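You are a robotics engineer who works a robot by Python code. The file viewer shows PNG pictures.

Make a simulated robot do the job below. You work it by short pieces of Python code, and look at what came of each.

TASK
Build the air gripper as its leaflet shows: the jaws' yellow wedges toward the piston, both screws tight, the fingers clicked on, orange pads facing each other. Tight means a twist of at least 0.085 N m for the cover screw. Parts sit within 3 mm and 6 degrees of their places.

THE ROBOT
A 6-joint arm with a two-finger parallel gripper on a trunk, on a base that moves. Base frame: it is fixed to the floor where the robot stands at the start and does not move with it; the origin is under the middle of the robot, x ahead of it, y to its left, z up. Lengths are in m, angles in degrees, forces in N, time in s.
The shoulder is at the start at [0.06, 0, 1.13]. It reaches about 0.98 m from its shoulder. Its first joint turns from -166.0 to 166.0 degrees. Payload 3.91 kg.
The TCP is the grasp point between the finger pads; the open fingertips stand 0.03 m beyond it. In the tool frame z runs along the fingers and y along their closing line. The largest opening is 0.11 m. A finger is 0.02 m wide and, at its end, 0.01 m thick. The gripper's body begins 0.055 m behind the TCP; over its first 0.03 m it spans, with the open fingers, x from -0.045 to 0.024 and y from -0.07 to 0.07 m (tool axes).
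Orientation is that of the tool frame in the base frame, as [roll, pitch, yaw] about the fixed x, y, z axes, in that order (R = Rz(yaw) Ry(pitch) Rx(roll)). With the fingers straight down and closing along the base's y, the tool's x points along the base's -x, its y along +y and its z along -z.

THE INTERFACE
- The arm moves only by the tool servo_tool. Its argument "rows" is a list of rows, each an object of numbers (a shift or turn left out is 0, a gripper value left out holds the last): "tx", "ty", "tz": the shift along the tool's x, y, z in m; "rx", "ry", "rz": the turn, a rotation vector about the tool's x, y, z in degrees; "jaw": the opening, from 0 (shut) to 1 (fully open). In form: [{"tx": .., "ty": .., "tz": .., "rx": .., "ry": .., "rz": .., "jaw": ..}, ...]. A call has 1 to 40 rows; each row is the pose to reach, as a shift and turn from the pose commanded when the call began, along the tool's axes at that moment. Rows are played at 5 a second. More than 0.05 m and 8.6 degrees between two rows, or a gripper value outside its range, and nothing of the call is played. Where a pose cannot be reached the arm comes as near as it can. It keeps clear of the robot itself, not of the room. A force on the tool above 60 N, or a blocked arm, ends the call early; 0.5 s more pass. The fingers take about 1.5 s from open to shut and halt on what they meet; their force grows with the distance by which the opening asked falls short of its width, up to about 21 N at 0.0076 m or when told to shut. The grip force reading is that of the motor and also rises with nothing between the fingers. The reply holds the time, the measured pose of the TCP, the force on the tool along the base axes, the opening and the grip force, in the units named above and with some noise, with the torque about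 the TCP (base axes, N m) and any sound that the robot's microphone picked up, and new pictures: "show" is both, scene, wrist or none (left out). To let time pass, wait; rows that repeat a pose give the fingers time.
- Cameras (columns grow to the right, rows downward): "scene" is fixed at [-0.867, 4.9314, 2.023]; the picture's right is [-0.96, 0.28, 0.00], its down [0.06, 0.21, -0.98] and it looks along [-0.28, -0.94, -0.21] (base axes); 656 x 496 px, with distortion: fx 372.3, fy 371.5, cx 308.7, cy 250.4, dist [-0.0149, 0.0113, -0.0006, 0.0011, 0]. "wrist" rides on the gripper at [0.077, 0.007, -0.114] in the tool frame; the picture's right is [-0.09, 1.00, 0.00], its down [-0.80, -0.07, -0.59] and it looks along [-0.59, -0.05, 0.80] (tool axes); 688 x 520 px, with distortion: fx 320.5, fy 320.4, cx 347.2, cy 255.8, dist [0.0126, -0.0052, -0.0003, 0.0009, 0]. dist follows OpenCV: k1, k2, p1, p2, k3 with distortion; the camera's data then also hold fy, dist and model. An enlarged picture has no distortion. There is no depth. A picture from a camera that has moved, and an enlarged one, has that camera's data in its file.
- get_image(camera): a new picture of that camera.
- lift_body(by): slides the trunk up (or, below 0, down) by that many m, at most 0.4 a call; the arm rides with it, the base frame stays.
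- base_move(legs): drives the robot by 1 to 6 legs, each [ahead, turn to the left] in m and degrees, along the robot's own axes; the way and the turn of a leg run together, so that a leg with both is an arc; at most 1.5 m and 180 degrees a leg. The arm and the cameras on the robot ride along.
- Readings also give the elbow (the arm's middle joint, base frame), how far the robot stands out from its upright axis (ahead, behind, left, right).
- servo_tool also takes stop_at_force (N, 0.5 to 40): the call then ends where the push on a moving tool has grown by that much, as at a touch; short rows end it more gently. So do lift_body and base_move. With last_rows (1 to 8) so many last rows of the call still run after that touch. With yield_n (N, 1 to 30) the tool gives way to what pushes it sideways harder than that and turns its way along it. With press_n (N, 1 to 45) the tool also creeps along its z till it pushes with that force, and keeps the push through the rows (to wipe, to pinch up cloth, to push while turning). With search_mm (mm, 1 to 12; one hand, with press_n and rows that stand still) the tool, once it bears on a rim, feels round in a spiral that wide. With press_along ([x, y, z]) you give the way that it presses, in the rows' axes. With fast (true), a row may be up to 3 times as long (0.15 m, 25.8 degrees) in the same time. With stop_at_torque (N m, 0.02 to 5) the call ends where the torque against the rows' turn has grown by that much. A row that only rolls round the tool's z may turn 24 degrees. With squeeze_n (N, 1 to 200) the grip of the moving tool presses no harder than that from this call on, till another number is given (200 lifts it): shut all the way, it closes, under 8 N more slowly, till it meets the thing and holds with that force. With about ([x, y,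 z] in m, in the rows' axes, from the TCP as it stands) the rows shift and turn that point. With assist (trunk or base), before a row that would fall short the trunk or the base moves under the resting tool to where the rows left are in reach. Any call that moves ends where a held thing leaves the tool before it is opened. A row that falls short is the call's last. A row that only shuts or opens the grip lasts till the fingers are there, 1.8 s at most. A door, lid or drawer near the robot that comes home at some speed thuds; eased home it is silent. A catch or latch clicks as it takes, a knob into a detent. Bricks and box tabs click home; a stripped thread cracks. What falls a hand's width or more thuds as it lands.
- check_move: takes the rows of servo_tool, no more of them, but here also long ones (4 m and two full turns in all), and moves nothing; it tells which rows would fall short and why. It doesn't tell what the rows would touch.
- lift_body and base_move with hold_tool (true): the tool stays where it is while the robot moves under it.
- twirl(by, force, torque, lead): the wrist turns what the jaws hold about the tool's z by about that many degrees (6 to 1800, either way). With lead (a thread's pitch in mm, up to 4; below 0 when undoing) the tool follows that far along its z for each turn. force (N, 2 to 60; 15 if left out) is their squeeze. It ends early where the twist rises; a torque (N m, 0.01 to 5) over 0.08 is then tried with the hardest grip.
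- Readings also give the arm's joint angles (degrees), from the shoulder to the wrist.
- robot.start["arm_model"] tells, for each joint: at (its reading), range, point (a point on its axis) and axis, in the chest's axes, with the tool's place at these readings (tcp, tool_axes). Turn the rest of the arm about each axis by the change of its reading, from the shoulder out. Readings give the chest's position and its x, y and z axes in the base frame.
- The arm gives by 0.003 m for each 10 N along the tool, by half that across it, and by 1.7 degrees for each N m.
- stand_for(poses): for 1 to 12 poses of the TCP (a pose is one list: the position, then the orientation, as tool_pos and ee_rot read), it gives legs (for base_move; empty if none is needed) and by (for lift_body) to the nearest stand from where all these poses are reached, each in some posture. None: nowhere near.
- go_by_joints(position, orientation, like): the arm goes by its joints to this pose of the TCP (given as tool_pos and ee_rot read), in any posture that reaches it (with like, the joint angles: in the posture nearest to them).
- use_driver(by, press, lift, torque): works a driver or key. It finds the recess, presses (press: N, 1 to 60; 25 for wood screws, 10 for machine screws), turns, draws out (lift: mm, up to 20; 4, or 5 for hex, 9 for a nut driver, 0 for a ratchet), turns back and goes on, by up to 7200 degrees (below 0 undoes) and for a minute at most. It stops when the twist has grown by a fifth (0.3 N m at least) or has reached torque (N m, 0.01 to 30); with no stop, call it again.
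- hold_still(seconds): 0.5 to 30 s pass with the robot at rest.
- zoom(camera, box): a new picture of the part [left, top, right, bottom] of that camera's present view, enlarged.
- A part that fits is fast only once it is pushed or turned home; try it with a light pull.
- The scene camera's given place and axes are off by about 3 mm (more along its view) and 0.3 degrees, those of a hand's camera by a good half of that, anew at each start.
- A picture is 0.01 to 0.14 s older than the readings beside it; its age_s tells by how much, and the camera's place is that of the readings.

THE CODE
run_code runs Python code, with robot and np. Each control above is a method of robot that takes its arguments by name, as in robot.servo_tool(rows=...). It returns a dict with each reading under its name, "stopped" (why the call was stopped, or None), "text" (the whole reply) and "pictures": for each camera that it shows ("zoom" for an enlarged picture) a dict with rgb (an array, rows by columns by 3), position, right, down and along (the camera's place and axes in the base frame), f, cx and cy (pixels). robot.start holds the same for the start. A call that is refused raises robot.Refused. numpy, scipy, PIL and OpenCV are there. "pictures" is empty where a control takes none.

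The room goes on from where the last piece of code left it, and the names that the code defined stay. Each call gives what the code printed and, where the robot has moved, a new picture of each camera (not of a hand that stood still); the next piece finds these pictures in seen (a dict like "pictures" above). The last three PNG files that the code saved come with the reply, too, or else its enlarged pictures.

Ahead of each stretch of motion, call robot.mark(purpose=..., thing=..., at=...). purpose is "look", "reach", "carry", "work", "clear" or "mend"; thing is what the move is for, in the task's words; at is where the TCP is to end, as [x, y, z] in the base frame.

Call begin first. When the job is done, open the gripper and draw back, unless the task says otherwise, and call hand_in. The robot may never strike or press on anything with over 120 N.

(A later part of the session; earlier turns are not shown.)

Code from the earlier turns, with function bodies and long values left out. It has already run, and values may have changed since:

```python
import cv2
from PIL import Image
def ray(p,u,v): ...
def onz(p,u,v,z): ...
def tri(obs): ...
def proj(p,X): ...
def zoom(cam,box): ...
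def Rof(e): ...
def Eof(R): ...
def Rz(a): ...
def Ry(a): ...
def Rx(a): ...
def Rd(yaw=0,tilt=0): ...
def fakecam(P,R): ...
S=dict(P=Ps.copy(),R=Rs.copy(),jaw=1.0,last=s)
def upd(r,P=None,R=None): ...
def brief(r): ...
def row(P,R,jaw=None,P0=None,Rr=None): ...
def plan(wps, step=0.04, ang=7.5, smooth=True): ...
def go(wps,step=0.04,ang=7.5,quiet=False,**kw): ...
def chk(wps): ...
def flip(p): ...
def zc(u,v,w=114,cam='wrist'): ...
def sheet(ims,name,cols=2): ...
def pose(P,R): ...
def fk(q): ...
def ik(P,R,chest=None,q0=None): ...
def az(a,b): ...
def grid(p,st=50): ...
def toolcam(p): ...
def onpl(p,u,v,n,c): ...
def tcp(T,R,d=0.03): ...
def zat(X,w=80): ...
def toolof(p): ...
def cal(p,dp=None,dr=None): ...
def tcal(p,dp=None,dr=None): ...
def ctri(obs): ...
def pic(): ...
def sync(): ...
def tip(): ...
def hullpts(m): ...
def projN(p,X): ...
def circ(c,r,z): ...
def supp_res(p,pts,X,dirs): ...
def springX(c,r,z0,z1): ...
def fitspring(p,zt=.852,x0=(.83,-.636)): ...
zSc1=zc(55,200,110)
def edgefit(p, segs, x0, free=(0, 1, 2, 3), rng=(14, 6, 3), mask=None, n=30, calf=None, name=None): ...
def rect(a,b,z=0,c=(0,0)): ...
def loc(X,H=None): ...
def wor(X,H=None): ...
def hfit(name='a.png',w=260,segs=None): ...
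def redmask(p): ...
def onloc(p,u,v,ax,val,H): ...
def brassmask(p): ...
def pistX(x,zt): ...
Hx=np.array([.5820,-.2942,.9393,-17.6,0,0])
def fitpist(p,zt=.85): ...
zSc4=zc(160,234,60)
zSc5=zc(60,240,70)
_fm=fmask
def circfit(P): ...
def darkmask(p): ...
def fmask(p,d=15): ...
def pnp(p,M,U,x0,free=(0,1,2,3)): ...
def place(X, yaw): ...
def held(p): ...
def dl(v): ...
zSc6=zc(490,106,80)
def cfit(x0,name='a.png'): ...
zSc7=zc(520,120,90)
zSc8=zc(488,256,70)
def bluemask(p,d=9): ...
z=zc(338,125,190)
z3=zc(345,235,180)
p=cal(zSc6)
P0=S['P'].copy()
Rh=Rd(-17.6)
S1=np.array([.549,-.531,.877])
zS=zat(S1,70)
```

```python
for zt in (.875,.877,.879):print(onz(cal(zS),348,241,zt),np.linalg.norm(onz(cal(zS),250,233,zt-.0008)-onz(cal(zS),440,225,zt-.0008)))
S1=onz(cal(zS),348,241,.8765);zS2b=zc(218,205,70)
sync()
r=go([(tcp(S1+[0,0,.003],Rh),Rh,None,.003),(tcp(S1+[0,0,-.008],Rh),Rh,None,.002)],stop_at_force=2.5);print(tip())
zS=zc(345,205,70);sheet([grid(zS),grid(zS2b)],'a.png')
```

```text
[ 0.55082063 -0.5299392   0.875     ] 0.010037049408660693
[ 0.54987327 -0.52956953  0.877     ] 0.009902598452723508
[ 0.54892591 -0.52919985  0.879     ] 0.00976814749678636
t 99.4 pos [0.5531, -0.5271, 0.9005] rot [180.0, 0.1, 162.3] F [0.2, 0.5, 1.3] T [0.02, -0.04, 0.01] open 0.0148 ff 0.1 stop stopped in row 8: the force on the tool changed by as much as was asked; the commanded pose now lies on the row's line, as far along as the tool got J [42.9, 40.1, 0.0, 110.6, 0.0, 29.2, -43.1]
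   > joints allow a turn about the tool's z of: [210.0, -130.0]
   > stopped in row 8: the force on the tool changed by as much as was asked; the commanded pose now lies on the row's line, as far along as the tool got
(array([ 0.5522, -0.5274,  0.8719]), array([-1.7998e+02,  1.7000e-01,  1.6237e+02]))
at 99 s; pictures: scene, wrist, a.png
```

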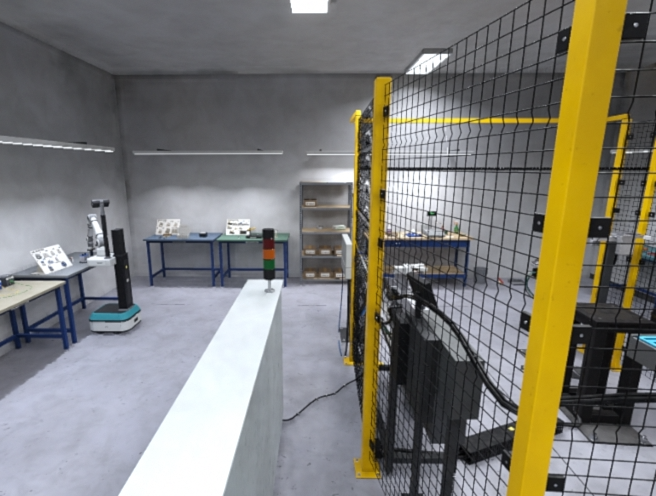

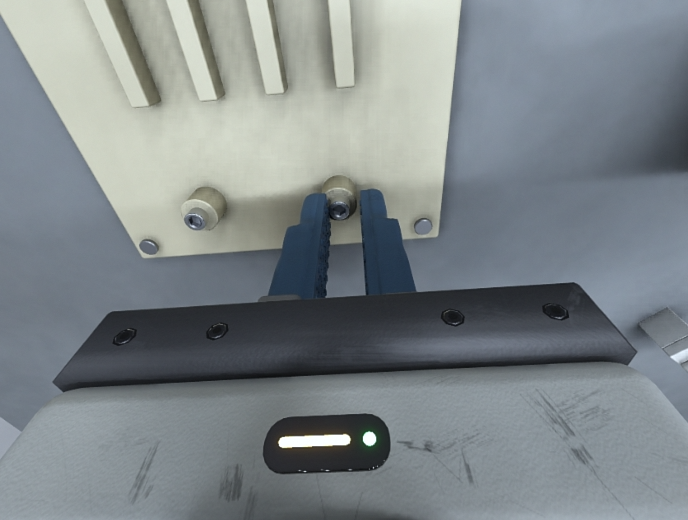

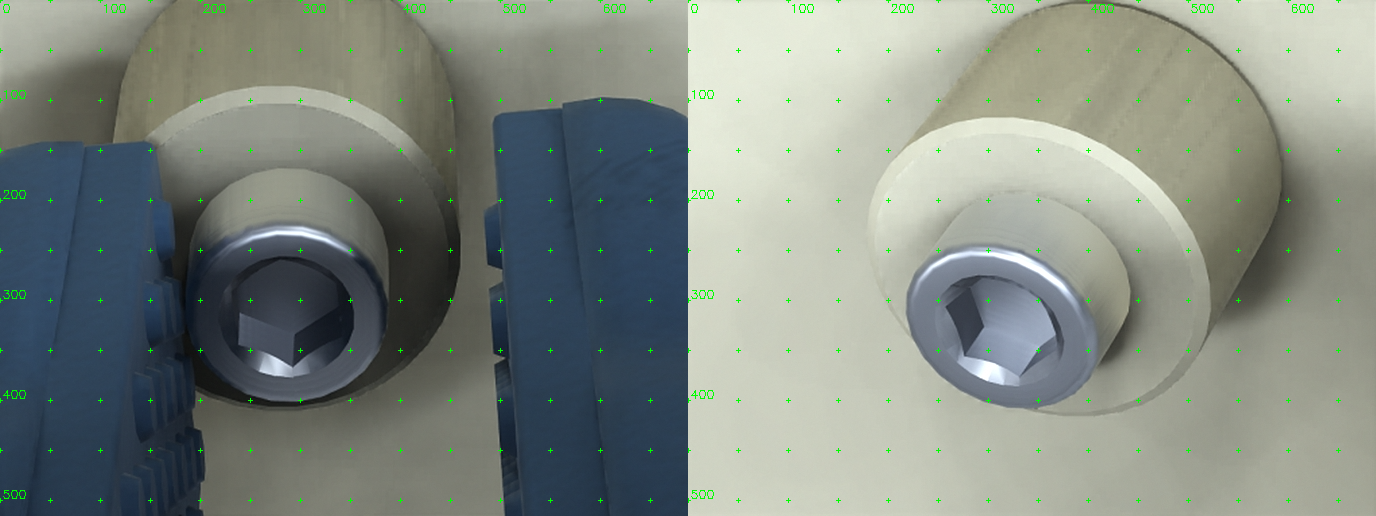

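```python
e=onpl(tcal(zS),286,317,[0,0,1],.024);print(e,np.linalg.norm(onpl(tcal(zS),186,312,[0,0,1],.0248)-onpl(tcal(zS),389,304,[0,0,1],.0248)))
sync();P0=S['P'].copy()
r=go([(P0+S['R']@np.array([e[0]*.5,e[1]*.55,-.0002]),None,None,.0005)],quiet=True)
r=go([(S['P'],None,0.0)],squeeze_n=7.5);print(tip())
zS=zc(345,205,70);sheet([grid(zS)],'a.png',1)
```

```text
[ 0.00173416 -0.00231733  0.024     ] 0.009853054622954374
t 101.4 pos [0.5482, -0.5277, 0.9018] rot [180.0, 0.1, 162.3] F [-0.4, -0.7, 0.5] T [0.0, -0.03, 0.01] open 0.0086 ff 11.8 stop None J [43.2, 40.1, 0.0, 110.7, 0.0, 29.2, -43.3]
   > mean force: [-0.28, -0.28, 0.45]
   > joints allow a turn about the tool's z of: [210.0, -130.0]
(array([ 0.5494, -0.5302,  0.8733]), array([-1.7988e+02,  1.3000e-01,  1.6228e+02]))
at 101 s; pictures: scene, wrist, a.png
```

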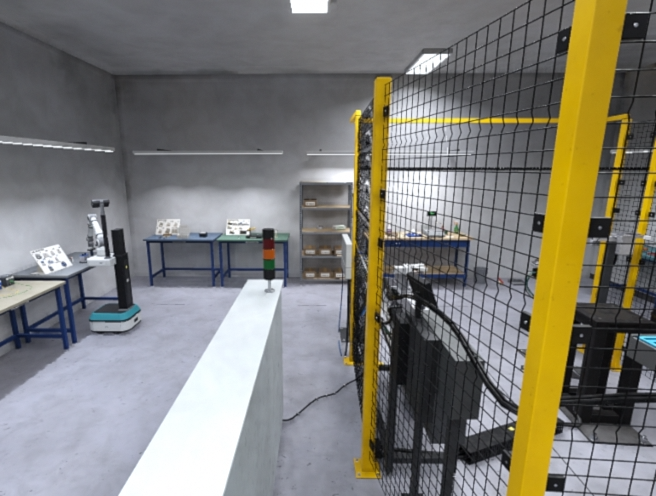

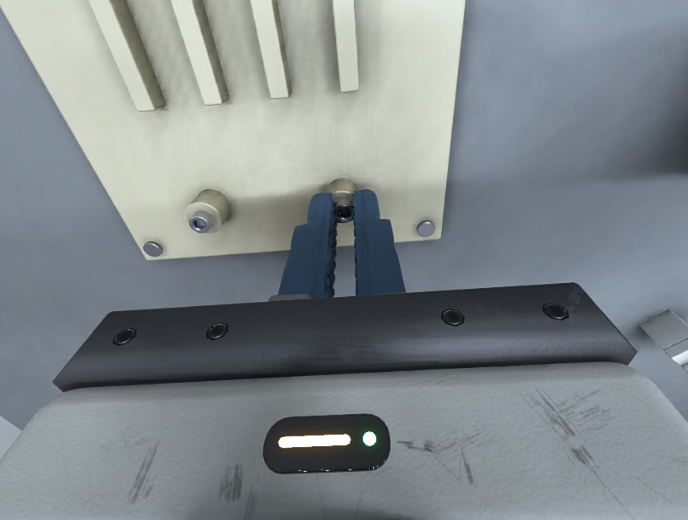

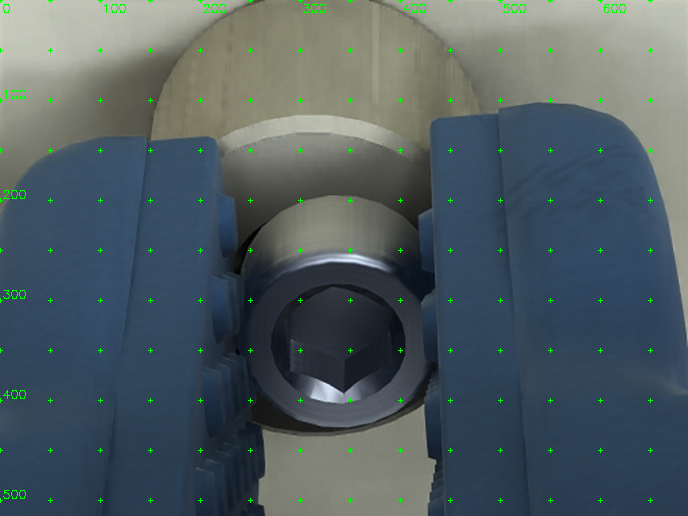

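```python
print(onpl(tcal(zS),338,344,[0,0,1],.0245))
sync();P0=S['P'].copy()
robot.mark(purpose='carry',thing='first screw',at=list(tcp(wor([-.021,0,.012]),Rh)))
r=go([(P0+[0,0,.025],None,None,.007),(tcp([.551,-.49,.96],Rh),Rh,None),(tcp(wor([-.024,-.05,.056]),Rh),Rh,None),(tcp(wor([-.021,-.003,.045]),Rh),Rh,None,.02),(tcp(wor([-.021,0,.028]),Rh),Rh,None,.005)],squeeze_n=14);print(tip())
CS2=rect(.0288,.04965,.005)+[('c',(-.021,0,.005),.0038,0,360),('c',(.021,0,.005),.0038,0,360)]
def cfit2(name='a.png'):
    z=zat(wor([0,0,0]),290);m=_fm(z)|(cv2.dilate(brassmask(z),np.ones((9,9),np.uint8))>0)
    H,e,n=edgefit(z,CS2[1:4]+CS2[4:],Hx,mask=m,name=name);print('H',H[:4].round(4),e,n,'tip in housing',loc(tip()[0],H));return H,z
H5,z=cfit2()
zS=zc(345,195,80);Image.fromarray(grid(zS)).save('b.png')
```

```text
[-2.28588666e-04  1.82142090e-05  2.45000000e-02]
t 105.2 pos [0.5608, -0.286, 0.9955] rot [-179.9, 0.0, 162.3] F [-0.3, -0.3, -0.3] T [0.02, 0.04, 0.0] open 0.0087 ff 14.0 stop None J [19.7, 11.9, 0.0, 141.2, -0.1, 26.8, -19.8]
   > joints allow a turn about the tool's z of: [190.0, -150.0]
(array([ 0.5609, -0.2862,  0.9651]), array([-1.7997e+02, -4.0000e-02,  1.6236e+02]))
H [  0.5804  -0.2933   0.9405 -17.3862] 0.05 77 tip in housing [-0.0207  0.0009  0.0246]
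at 105 s; pictures: scene, wrist, a.png, b.png
```

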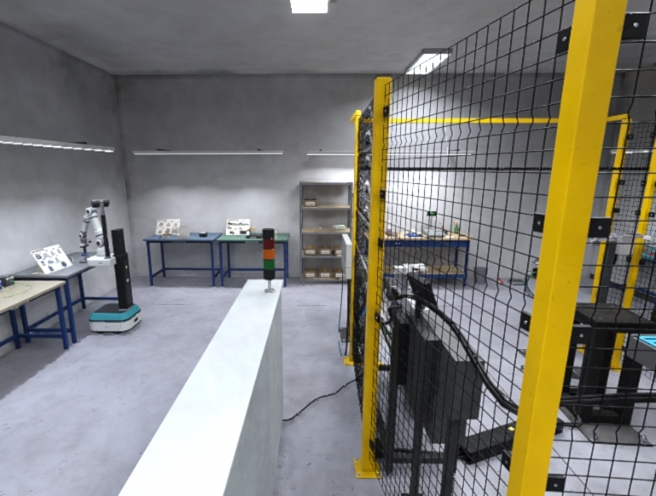

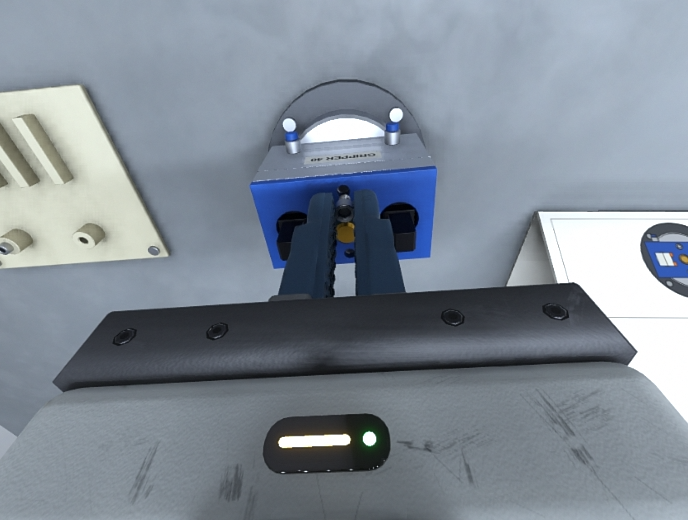

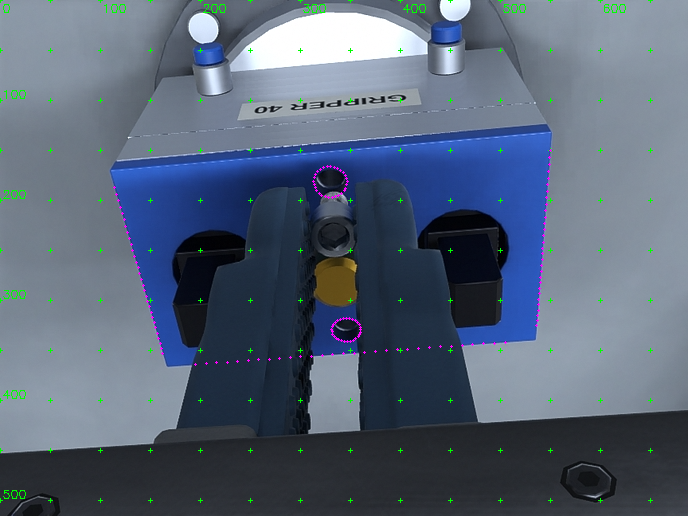

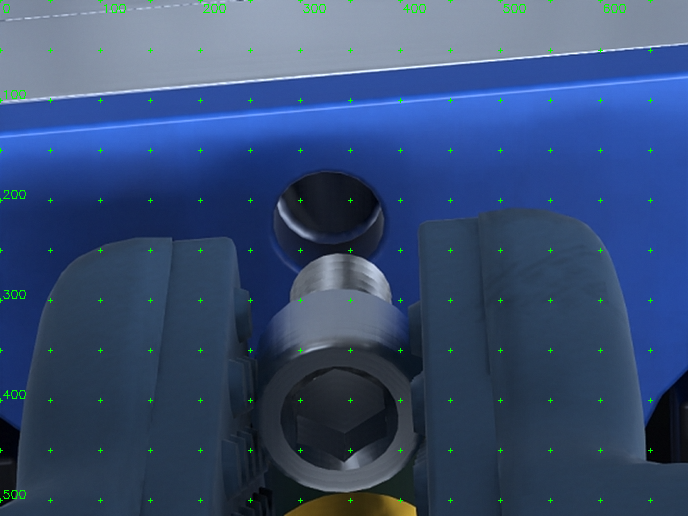

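```python
print('head',onpl(tcal(zS),339,417,[0,0,1],.0245),'under head',onpl(tcal(zS),338,288,[1,0,0],.0048),'shank end',onpl(tcal(zS),339,254,[1,0,0],.0027))
P,R=toolof(zS);hole=onz(cal(zS),329,223,H5[2]+.005);print('hole in tool',R.T@(hole-P))
sync();P0=S['P'].copy()
r=go([(P0+dl([-.0004,-.0004,-.004]),None,None,.0012)],stop_at_force=3);print(tip())
H5,z=cfit2()
zS=zc(345,195,80);Image.fromarray(grid(zS)).save('b.png')
```

```text
head [-9.66401628e-05  4.32534768e-05  2.45000000e-02] under head [0.0048     0.00039092 0.03051971] shank end [0.0027     0.00018652 0.03926259]
hole in tool [-7.59171602e-05 -7.82059879e-04  4.96289328e-02]
t 106.5 pos [0.5613, -0.2875, 0.9914] rot [180.0, 0.0, 162.3] F [-0.9, 0.0, 0.0] T [0.02, 0.03, -0.03] open 0.0087 ff 14.7 stop None J [19.8, 12.5, 0.0, 141.2, -0.1, 26.2, -19.9]
   > joints allow a turn about the tool's z of: [190.0, -150.0]
(array([ 0.5611, -0.287 ,  0.9619]), array([-1.7997e+02,  1.0000e-02,  1.6236e+02]))
H [  0.5806  -0.2929   0.9409 -17.3969] 0.15 78 tip in housing [-0.0204 -0.0002  0.021 ]
at 107 s; pictures: scene, wrist, a.png, b.png
```

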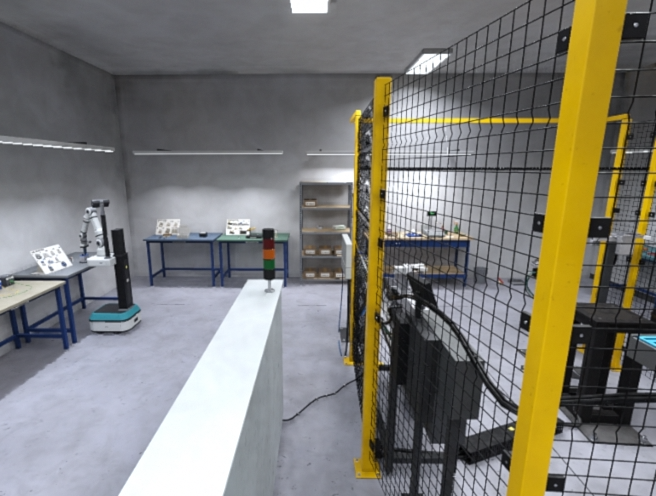

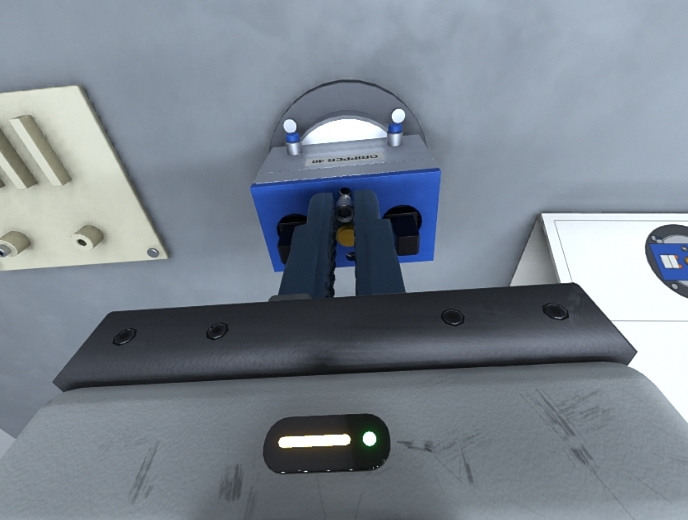

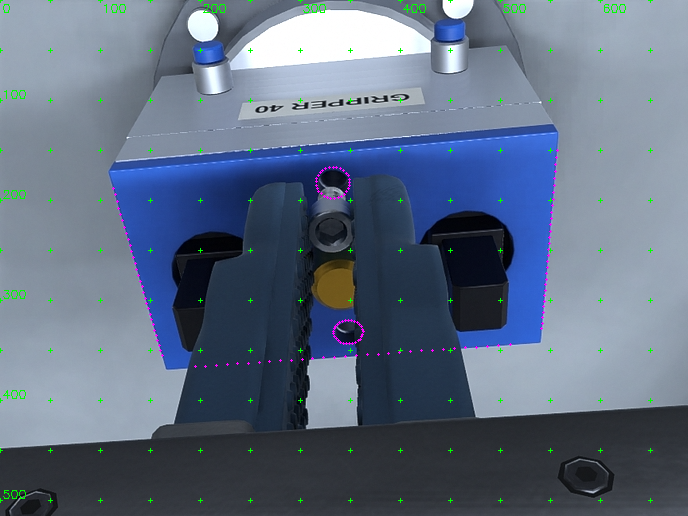

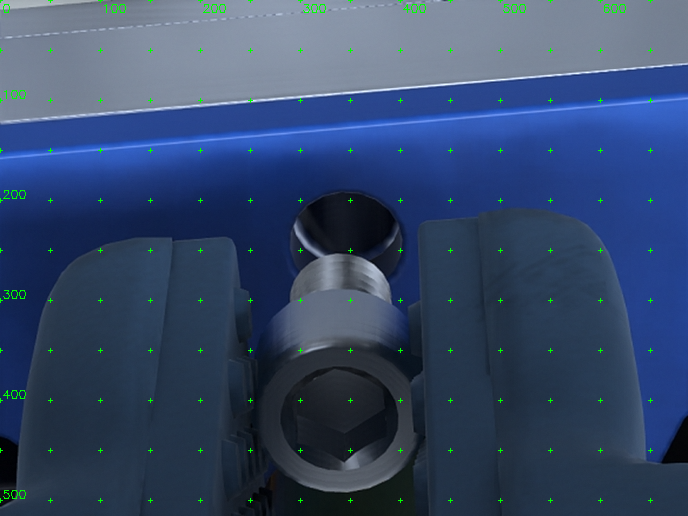

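```python
sync();P0=S['P'].copy()
r=go([(P0+dl([-.0002,0,-.015]),None,None,.0015)],stop_at_force=3);print(tip())
H5,z=cfit2()
zS=zc(345,195,80);Image.fromarray(grid(zS)).save('b.png')
```

```text
t 109.3 pos [0.5609, -0.2868, 0.9802] rot [180.0, 0.0, 162.3] F [-0.5, -0.4, 0.8] T [-0.03, 0.0, -0.05] open 0.0087 ff 12.5 stop stopped in row 11: the force on the tool changed by as much as was asked; the commanded pose now lies on the row's line, as far along as the tool got J [19.9, 14.5, 0.0, 141.7, -0.1, 23.8, -19.9]
   > joints allow a turn about the tool's z of: [190.0, -150.0]
   > stopped in row 11: the force on the tool changed by as much as was asked; the commanded pose now lies on the row's line, as far along as the tool got
(array([ 0.5594, -0.2868,  0.9496]), array([-1.7998e+02, -1.0000e-02,  1.6229e+02]))
H [  0.5795  -0.2932   0.9409 -17.5645] 0.06 76 tip in housing [-0.0211  0.      0.0087]
at 109 s; pictures: scene, wrist, a.png, b.png
```

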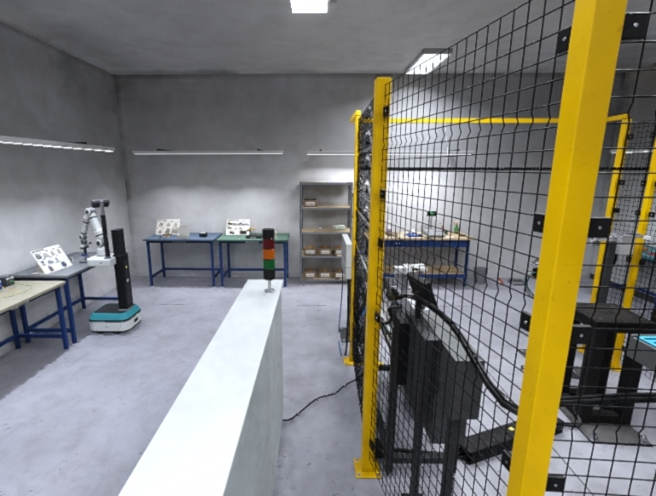

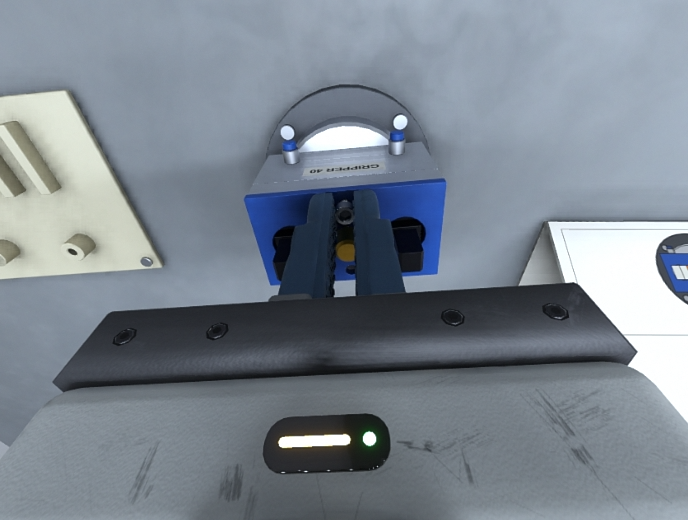

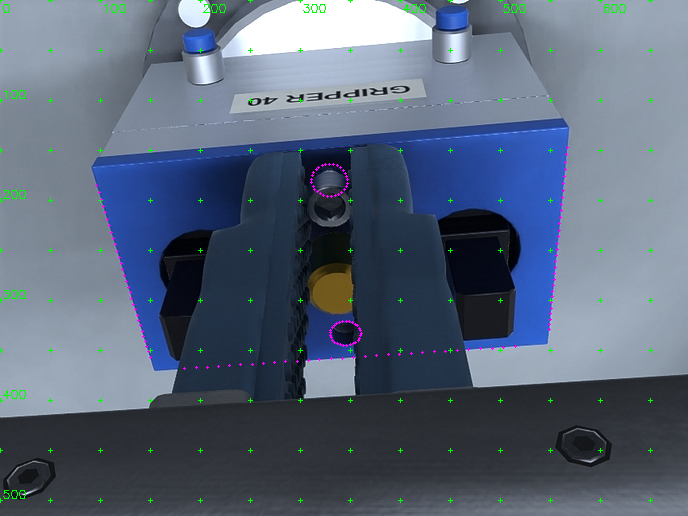

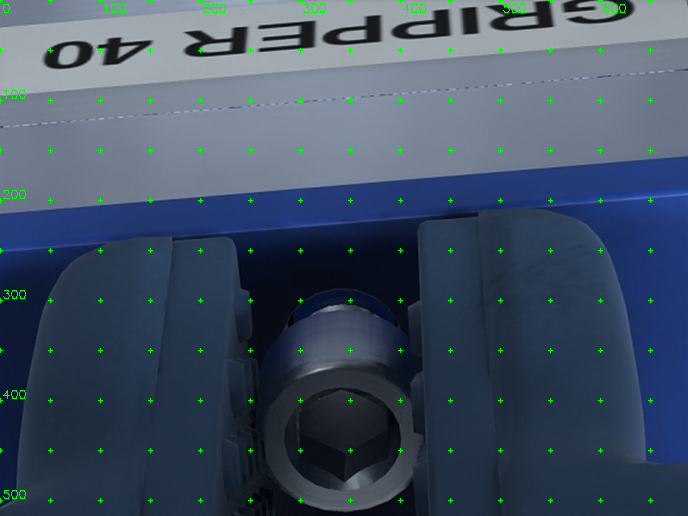

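```python
print(onloc(zS,343,438,0,-.021,H5),onloc(zS,342,289,2,.005,H5),onloc(zS,342,304,0,-.024,H5),onloc(zS,342,311,0,-.026,H5))
print(onpl(tcal(zS),343,438,[0,0,1],.0245))
zS=zc(345,212,50);im=zS['rgb'].astype(float);im=(255*(im/255)**.55).astype(np.uint8)
sheet([grid(im),zc(83,259,16,'scene')['rgb']],'a.png')
```

```text
[-0.021   0.0003  0.0167] [-0.0242  0.0004  0.005 ] [-0.024   0.0004  0.0065] [-0.026   0.0007  0.0113]
[-0.00144168  0.00014418  0.0245    ]
at 109 s; pictures: a.png
```

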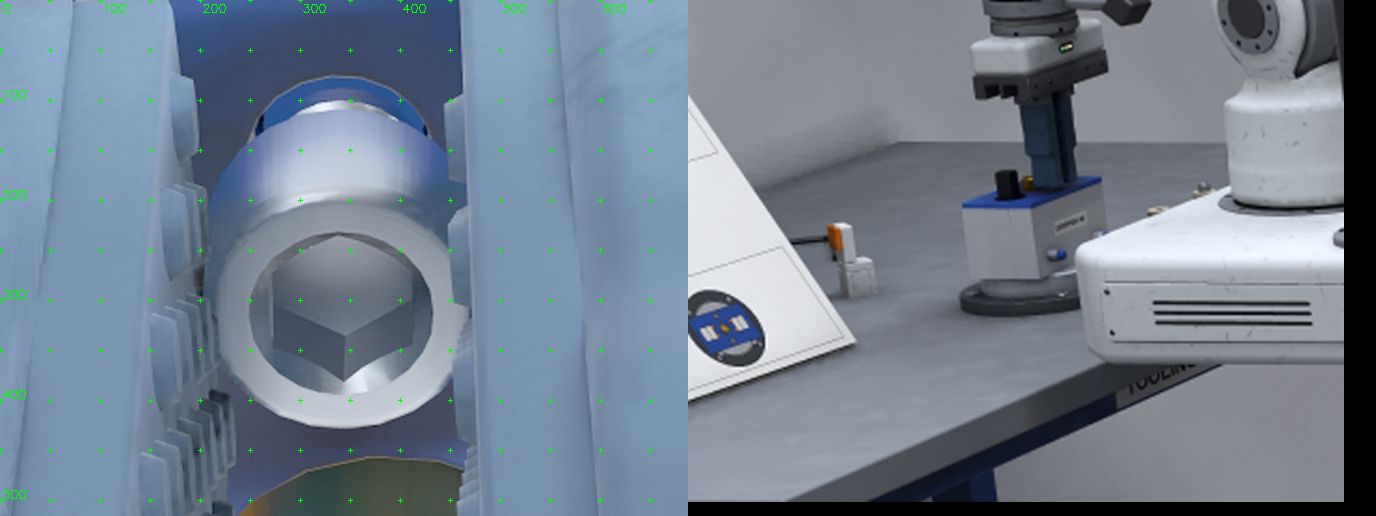

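```python
robot.mark(purpose='work',thing='first screw',at=list(tcp(wor([-.021,0,.0065]),Rh)))
r=robot.twirl(by=28,force=15,lead=1.0);upd(r);brief(r);print(tip())
def bright(p,g=.6): return (255*(p['rgb']/255.)**g).astype(np.uint8)
zS=zc(345,215,90);Image.fromarray(grid(bright(zS))).save('b.png')
H5,z=cfit2()
```

```text
t 112.0 pos [0.5611, -0.2865, 0.9799] rot [179.9, -0.1, 134.6] F [-0.5, -0.4, -1.3] T [-0.01, -0.01, 0.01] open 0.0157 ff 0.0 stop None J [19.9, 14.5, 0.0, 141.7, 0.1, 23.8, 7.9]
   > mean force: [-0.09, 0.08, 0.39]
   > fingers rolled: 28.0
   > strokes: 1
(array([ 0.5619, -0.2865,  0.9492]), array([ 1.7985e+02, -1.0000e-02,  1.3441e+02]))
H [  0.5817  -0.2933   0.9408 -17.58  ] 0.11 60 tip in housing [-0.0209  0.0005  0.0084]
at 112 s; pictures: scene, wrist, b.png, a.png
```

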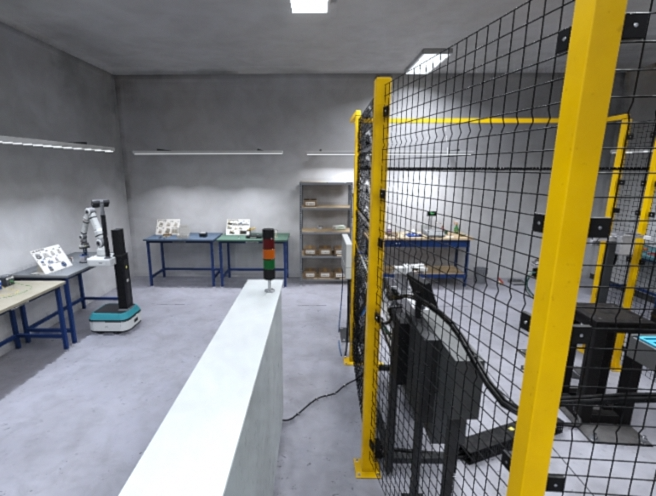

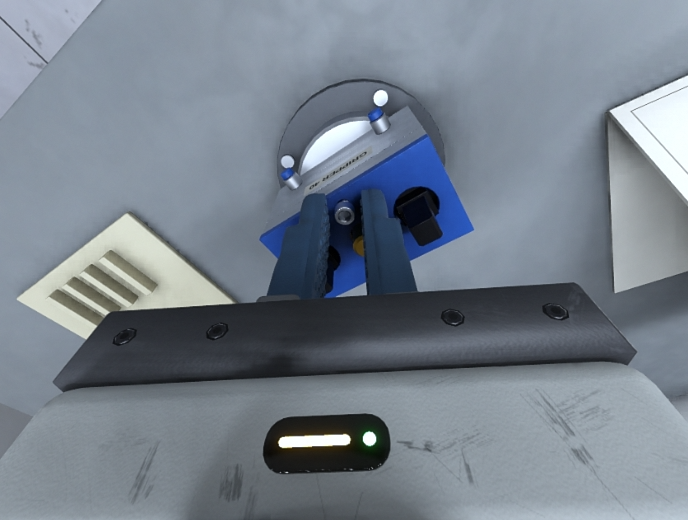

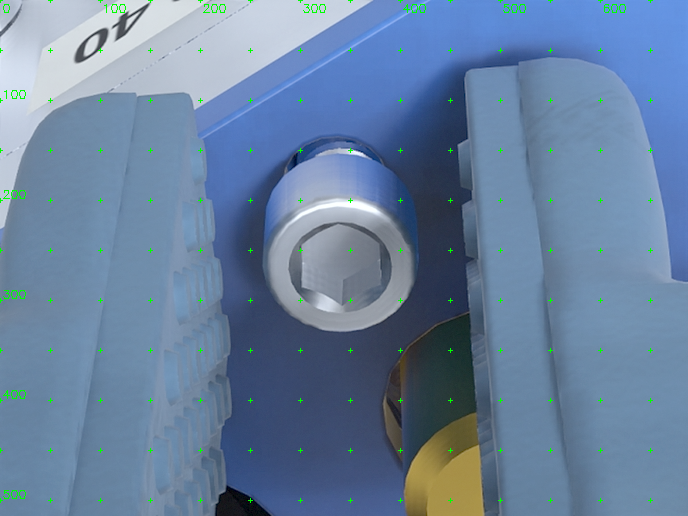

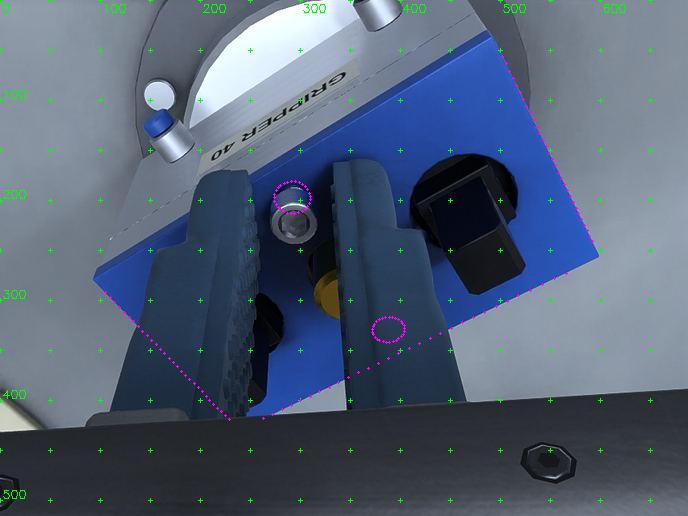

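```python
def back(a):
    n=int(np.ceil(abs(a)/23.9));r=robot.servo_tool(rows=[dict(rz=-a*(i+1)/n) for i in range(n)]);upd(r);return r
def yawnow(): return (S['last']['ee_rot'][2])%360-180
def stroke(y0,by=60,**kw):
    r0=back(y0-yawnow())
    if r0['stopped'] or np.linalg.norm(r0['wrist_force'])>5: brief(r0);return None
    r=robot.twirl(by=by,**kw);upd(r)
    ex=[l for l in r['text'].split('\n') if not l.startswith(('time_s','tool_pos','ee_rot','wrist_','opening','finger_force','joint','elbow','trunk','robot x','stands','chest'))]
    print(r['time_s'],r['tool_pos'],round(yawnow(),1),r['opening'],ex);return r
ims=[grid(bright(zS))];print(onpl(tcal(zS),341,268,[0,0,1],.0225))
for i in range(3):
    r=stroke(12.4,force=15,lead=1.0)
    if r is None or r['stopped']:break
zS=zc(345,215,90);ims.append(grid(bright(zS)));sheet(ims,'b.png')
H5,z=cfit2()
```

```text
[-0.00049793  0.00010954  0.0225    ]
117.4 [0.5611, -0.2873, 0.9787] -47.6 0.0156 ['mean force: [-0.2, -0.51, 0.68]', 'fingers rolled: 60.0', 'strokes: 1']
122.7 [0.5595, -0.2861, 0.9782] -47.7 0.0156 ['mean force: [0.14, 0.24, 0.55]', 'fingers rolled: 60.0', 'strokes: 1']
127.6 [0.5597, -0.286, 0.9787] -47.8 0.0156 ['mean force: [-0.49, 0.07, 0.45]', 'fingers rolled: 60.0', 'strokes: 1']
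H [  0.5806  -0.2928   0.9408 -17.5708] 0.23 58 tip in housing [-0.0202  0.0003  0.0079]
at 128 s; pictures: scene, wrist, b.png, a.png
```

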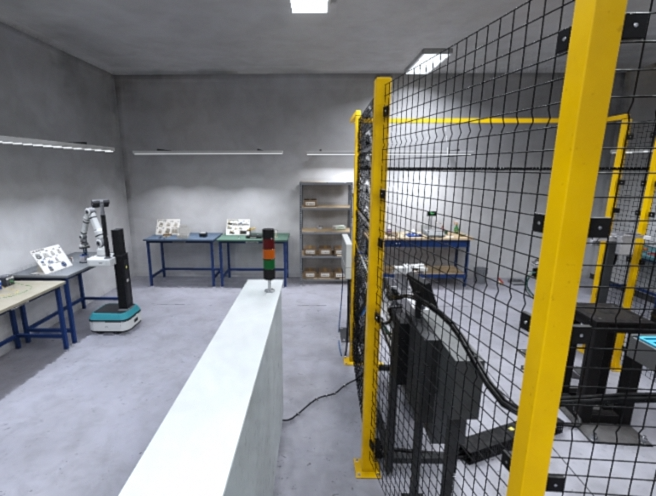

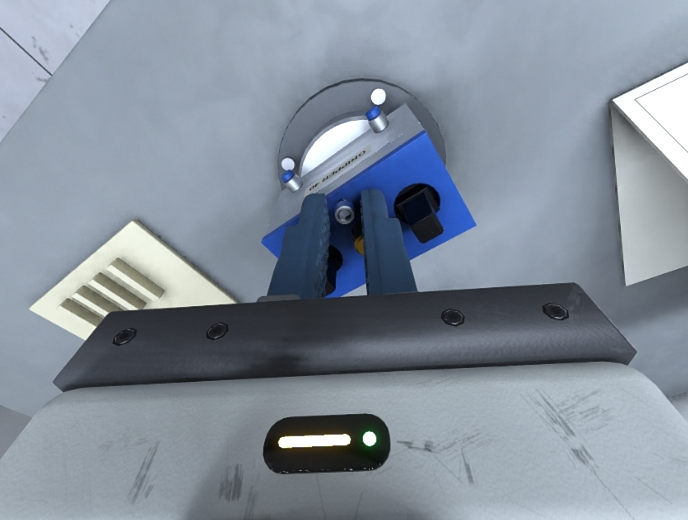

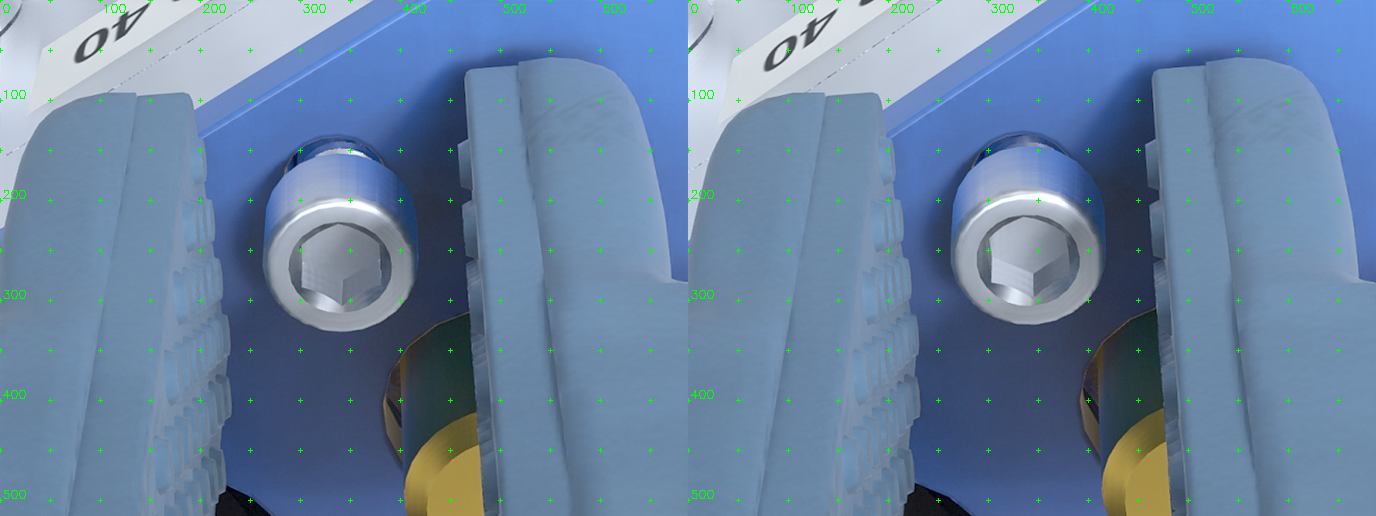

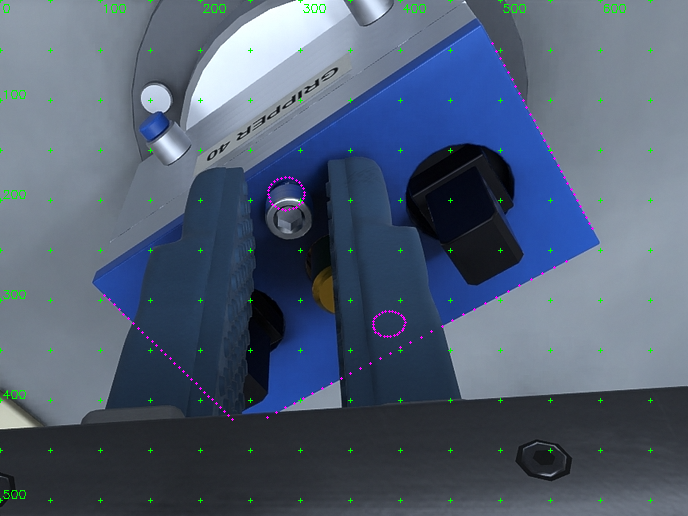

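```python
def rolled(r): return r.get('fingers rolled',0)
for i in range(16):
    r=stroke(12.4,force=15,lead=1.0 if i<8 else 0.02,torque=0.14)
    if r is None or r['stopped'] or rolled(r)<58:break
zS=zc(345,215,90);ims.append(grid(bright(zS)));sheet(ims[-2:],'b.png')
H5,z=cfit2()
```

```text
132.7 [0.5597, -0.286, 0.9789] -47.4 0.0156 ['mean force: [-0.13, 0.01, 0.17]', 'fingers rolled: 60.0', 'strokes: 1']
138.2 [0.5598, -0.2857, 0.9794] -47.8 0.0156 ['mean force: [0.22, 1.52, -1.21]', 'fingers rolled: 60.0', 'strokes: 1']
143.3 [0.5607, -0.2869, 0.9796] -47.7 0.0156 ['mean force: [-0.06, -0.04, -0.01]', 'fingers rolled: 60.0', 'strokes: 1']
148.7 [0.561, -0.2871, 0.9797] -47.2 0.0149 ['mean force: [-0.13, -0.04, 0.6]', 'fingers rolled: 60.0', 'strokes: 1']
153.7 [0.5609, -0.287, 0.9796] -47.7 0.0149 ['mean force: [-0.32, 0.06, 0.51]', 'fingers rolled: 60.0', 'strokes: 1']
158.8 [0.5606, -0.2868, 0.9798] -47.9 0.0149 ['mean force: [-0.09, -0.12, 0.58]', 'fingers rolled: 60.0', 'strokes: 1']
163.8 [0.5606, -0.2867, 0.98] -47.3 0.0149 ['mean force: [-0.22, -0.11, 0.53]', 'fingers rolled: 60.0', 'strokes: 1']
168.8 [0.5613, -0.287, 0.9811] -47.6 0.0149 ['mean force: [-0.07, -0.42, 0.37]', 'fingers rolled: 60.0', 'strokes: 1']
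173.6 [0.5614, -0.2871, 0.9811] -47.6 0.0149 ['mean force: [-0.37, 0.3, 0.72]', 'fingers rolled: 60.0', 'strokes: 1']
178.7 [0.5615, -0.2873, 0.9806] -47.9 0.0149 ['mean force: [-0.19, 0.07, -0.03]', 'fingers rolled: 60.0', 'strokes: 1']
183.6 [0.5619, -0.2885, 0.9812] -47.2 0.0149 ['mean force: [-0.05, 0.07, -1.02]', 'fingers rolled: 60.0', 'strokes: 1']
188.8 [0.5618, -0.2884, 0.9815] -47.7 0.0149 ['mean force: [-0.3, -0.18, 0.49]', 'fingers rolled: 60.0', 'strokes: 1']
193.9 [0.5616, -0.2882, 0.9808] -47.7 0.0149 ['mean force: [-0.19, 0.0, 0.26]', 'fingers rolled: 60.0', 'strokes: 1']
199.2 [0.5612, -0.2858, 0.9813] -47.7 0.0149 ['mean force: [0.09, -0.06, -0.08]', 'fingers rolled: 60.0', 'strokes: 1']
201.7 [0.5597, -0.2866, 0.9819] 12.7 0.0002 ['mean force: [-0.25, 0.44, 3.35]', 'fingers rolled: 0.0', 'strokes: 0', 'stopped: the grip shut on nothing']
H [  0.5803  -0.2929   0.9415 -17.6598] 0.01 69 tip in housing [-0.0211 -0.0002  0.0119]
at 202 s; pictures: scene, wrist, b.png, a.png
```

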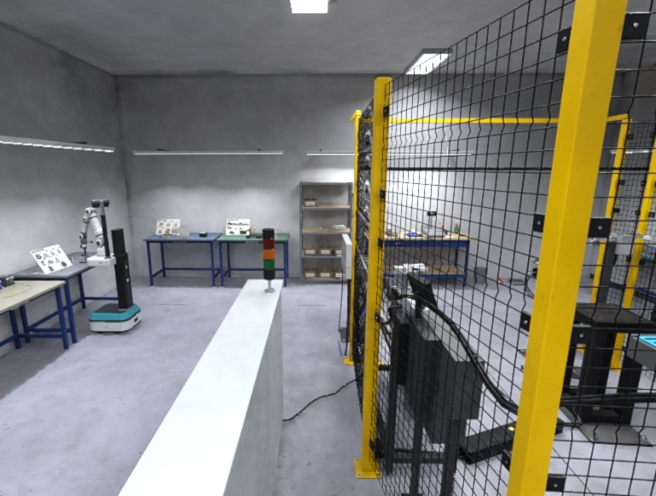

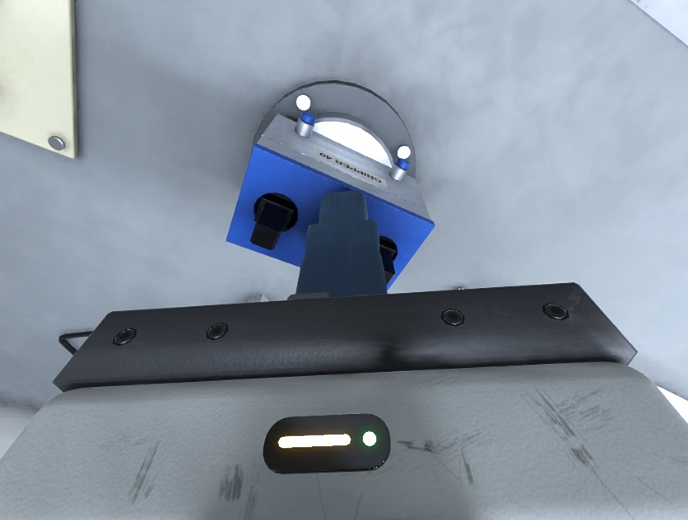

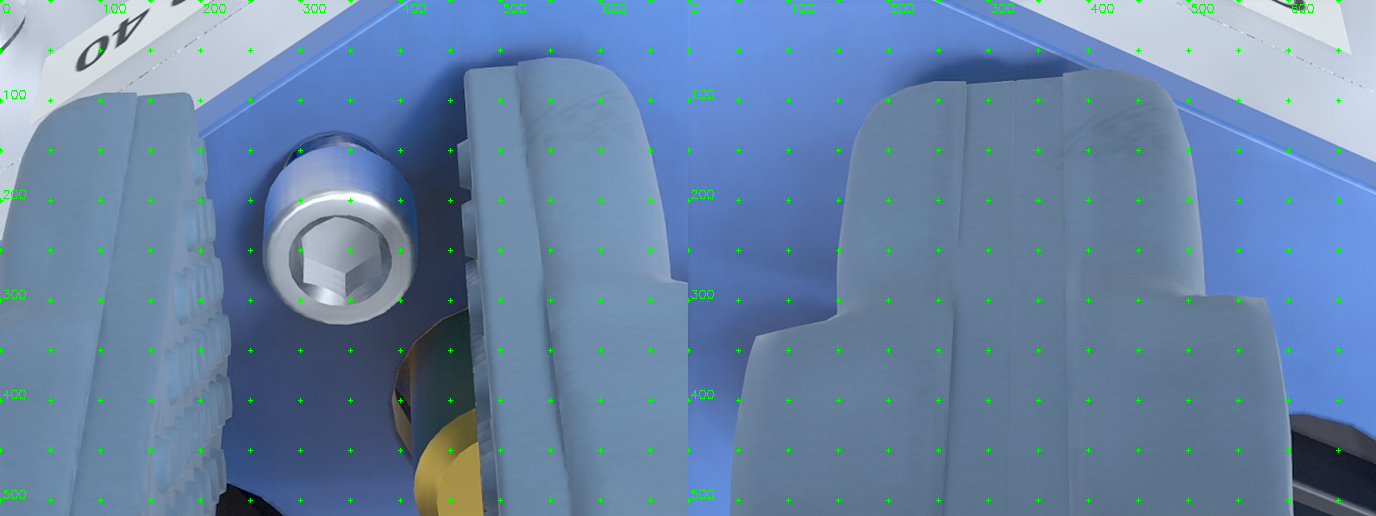

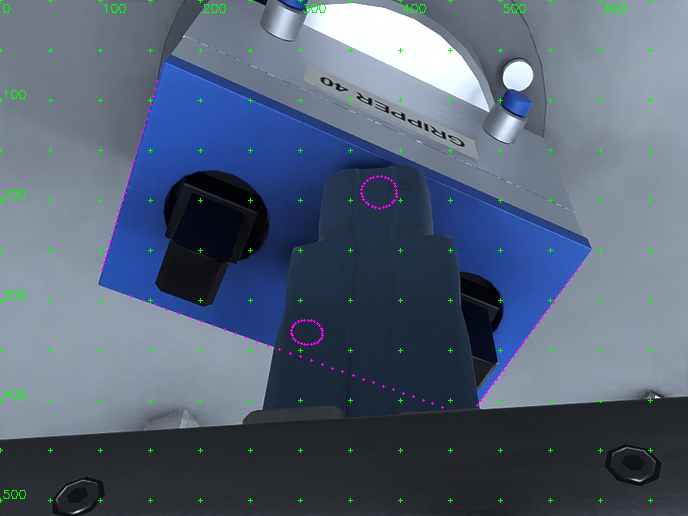

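```python
sync();P0=S['P'].copy()
robot.mark(purpose='mend',thing='first screw',at=list(tcp(wor([-.021,0,.0065]),Rh)))
r=go([(P0+[0,0,.0005],None,0.15)],quiet=True)
r=go([(P0+dl([0,0,-.005]),None,None,.0015)],stop_at_force=3)
zS=zc(345,205,90);Image.fromarray(grid(bright(zS))).save('b.png')
H5,z=cfit2()
```

```text
t 203.7 pos [0.5619, -0.2872, 0.9779] rot [179.9, 0.0, -167.3] F [0.1, 0.3, 0.3] T [0.01, 0.02, -0.03] open 0.016 ff 0.1 stop None J [19.7, 14.8, 0.0, 141.7, -0.3, 23.6, -49.9]
   > joints allow a turn about the tool's z of: [220.0, -120.0]
H [  0.5793  -0.2932   0.9405 -17.5031] 0.05 69 tip in housing [-0.0207  0.0005  0.0072]
at 204 s; pictures: scene, wrist, b.png, a.png
```

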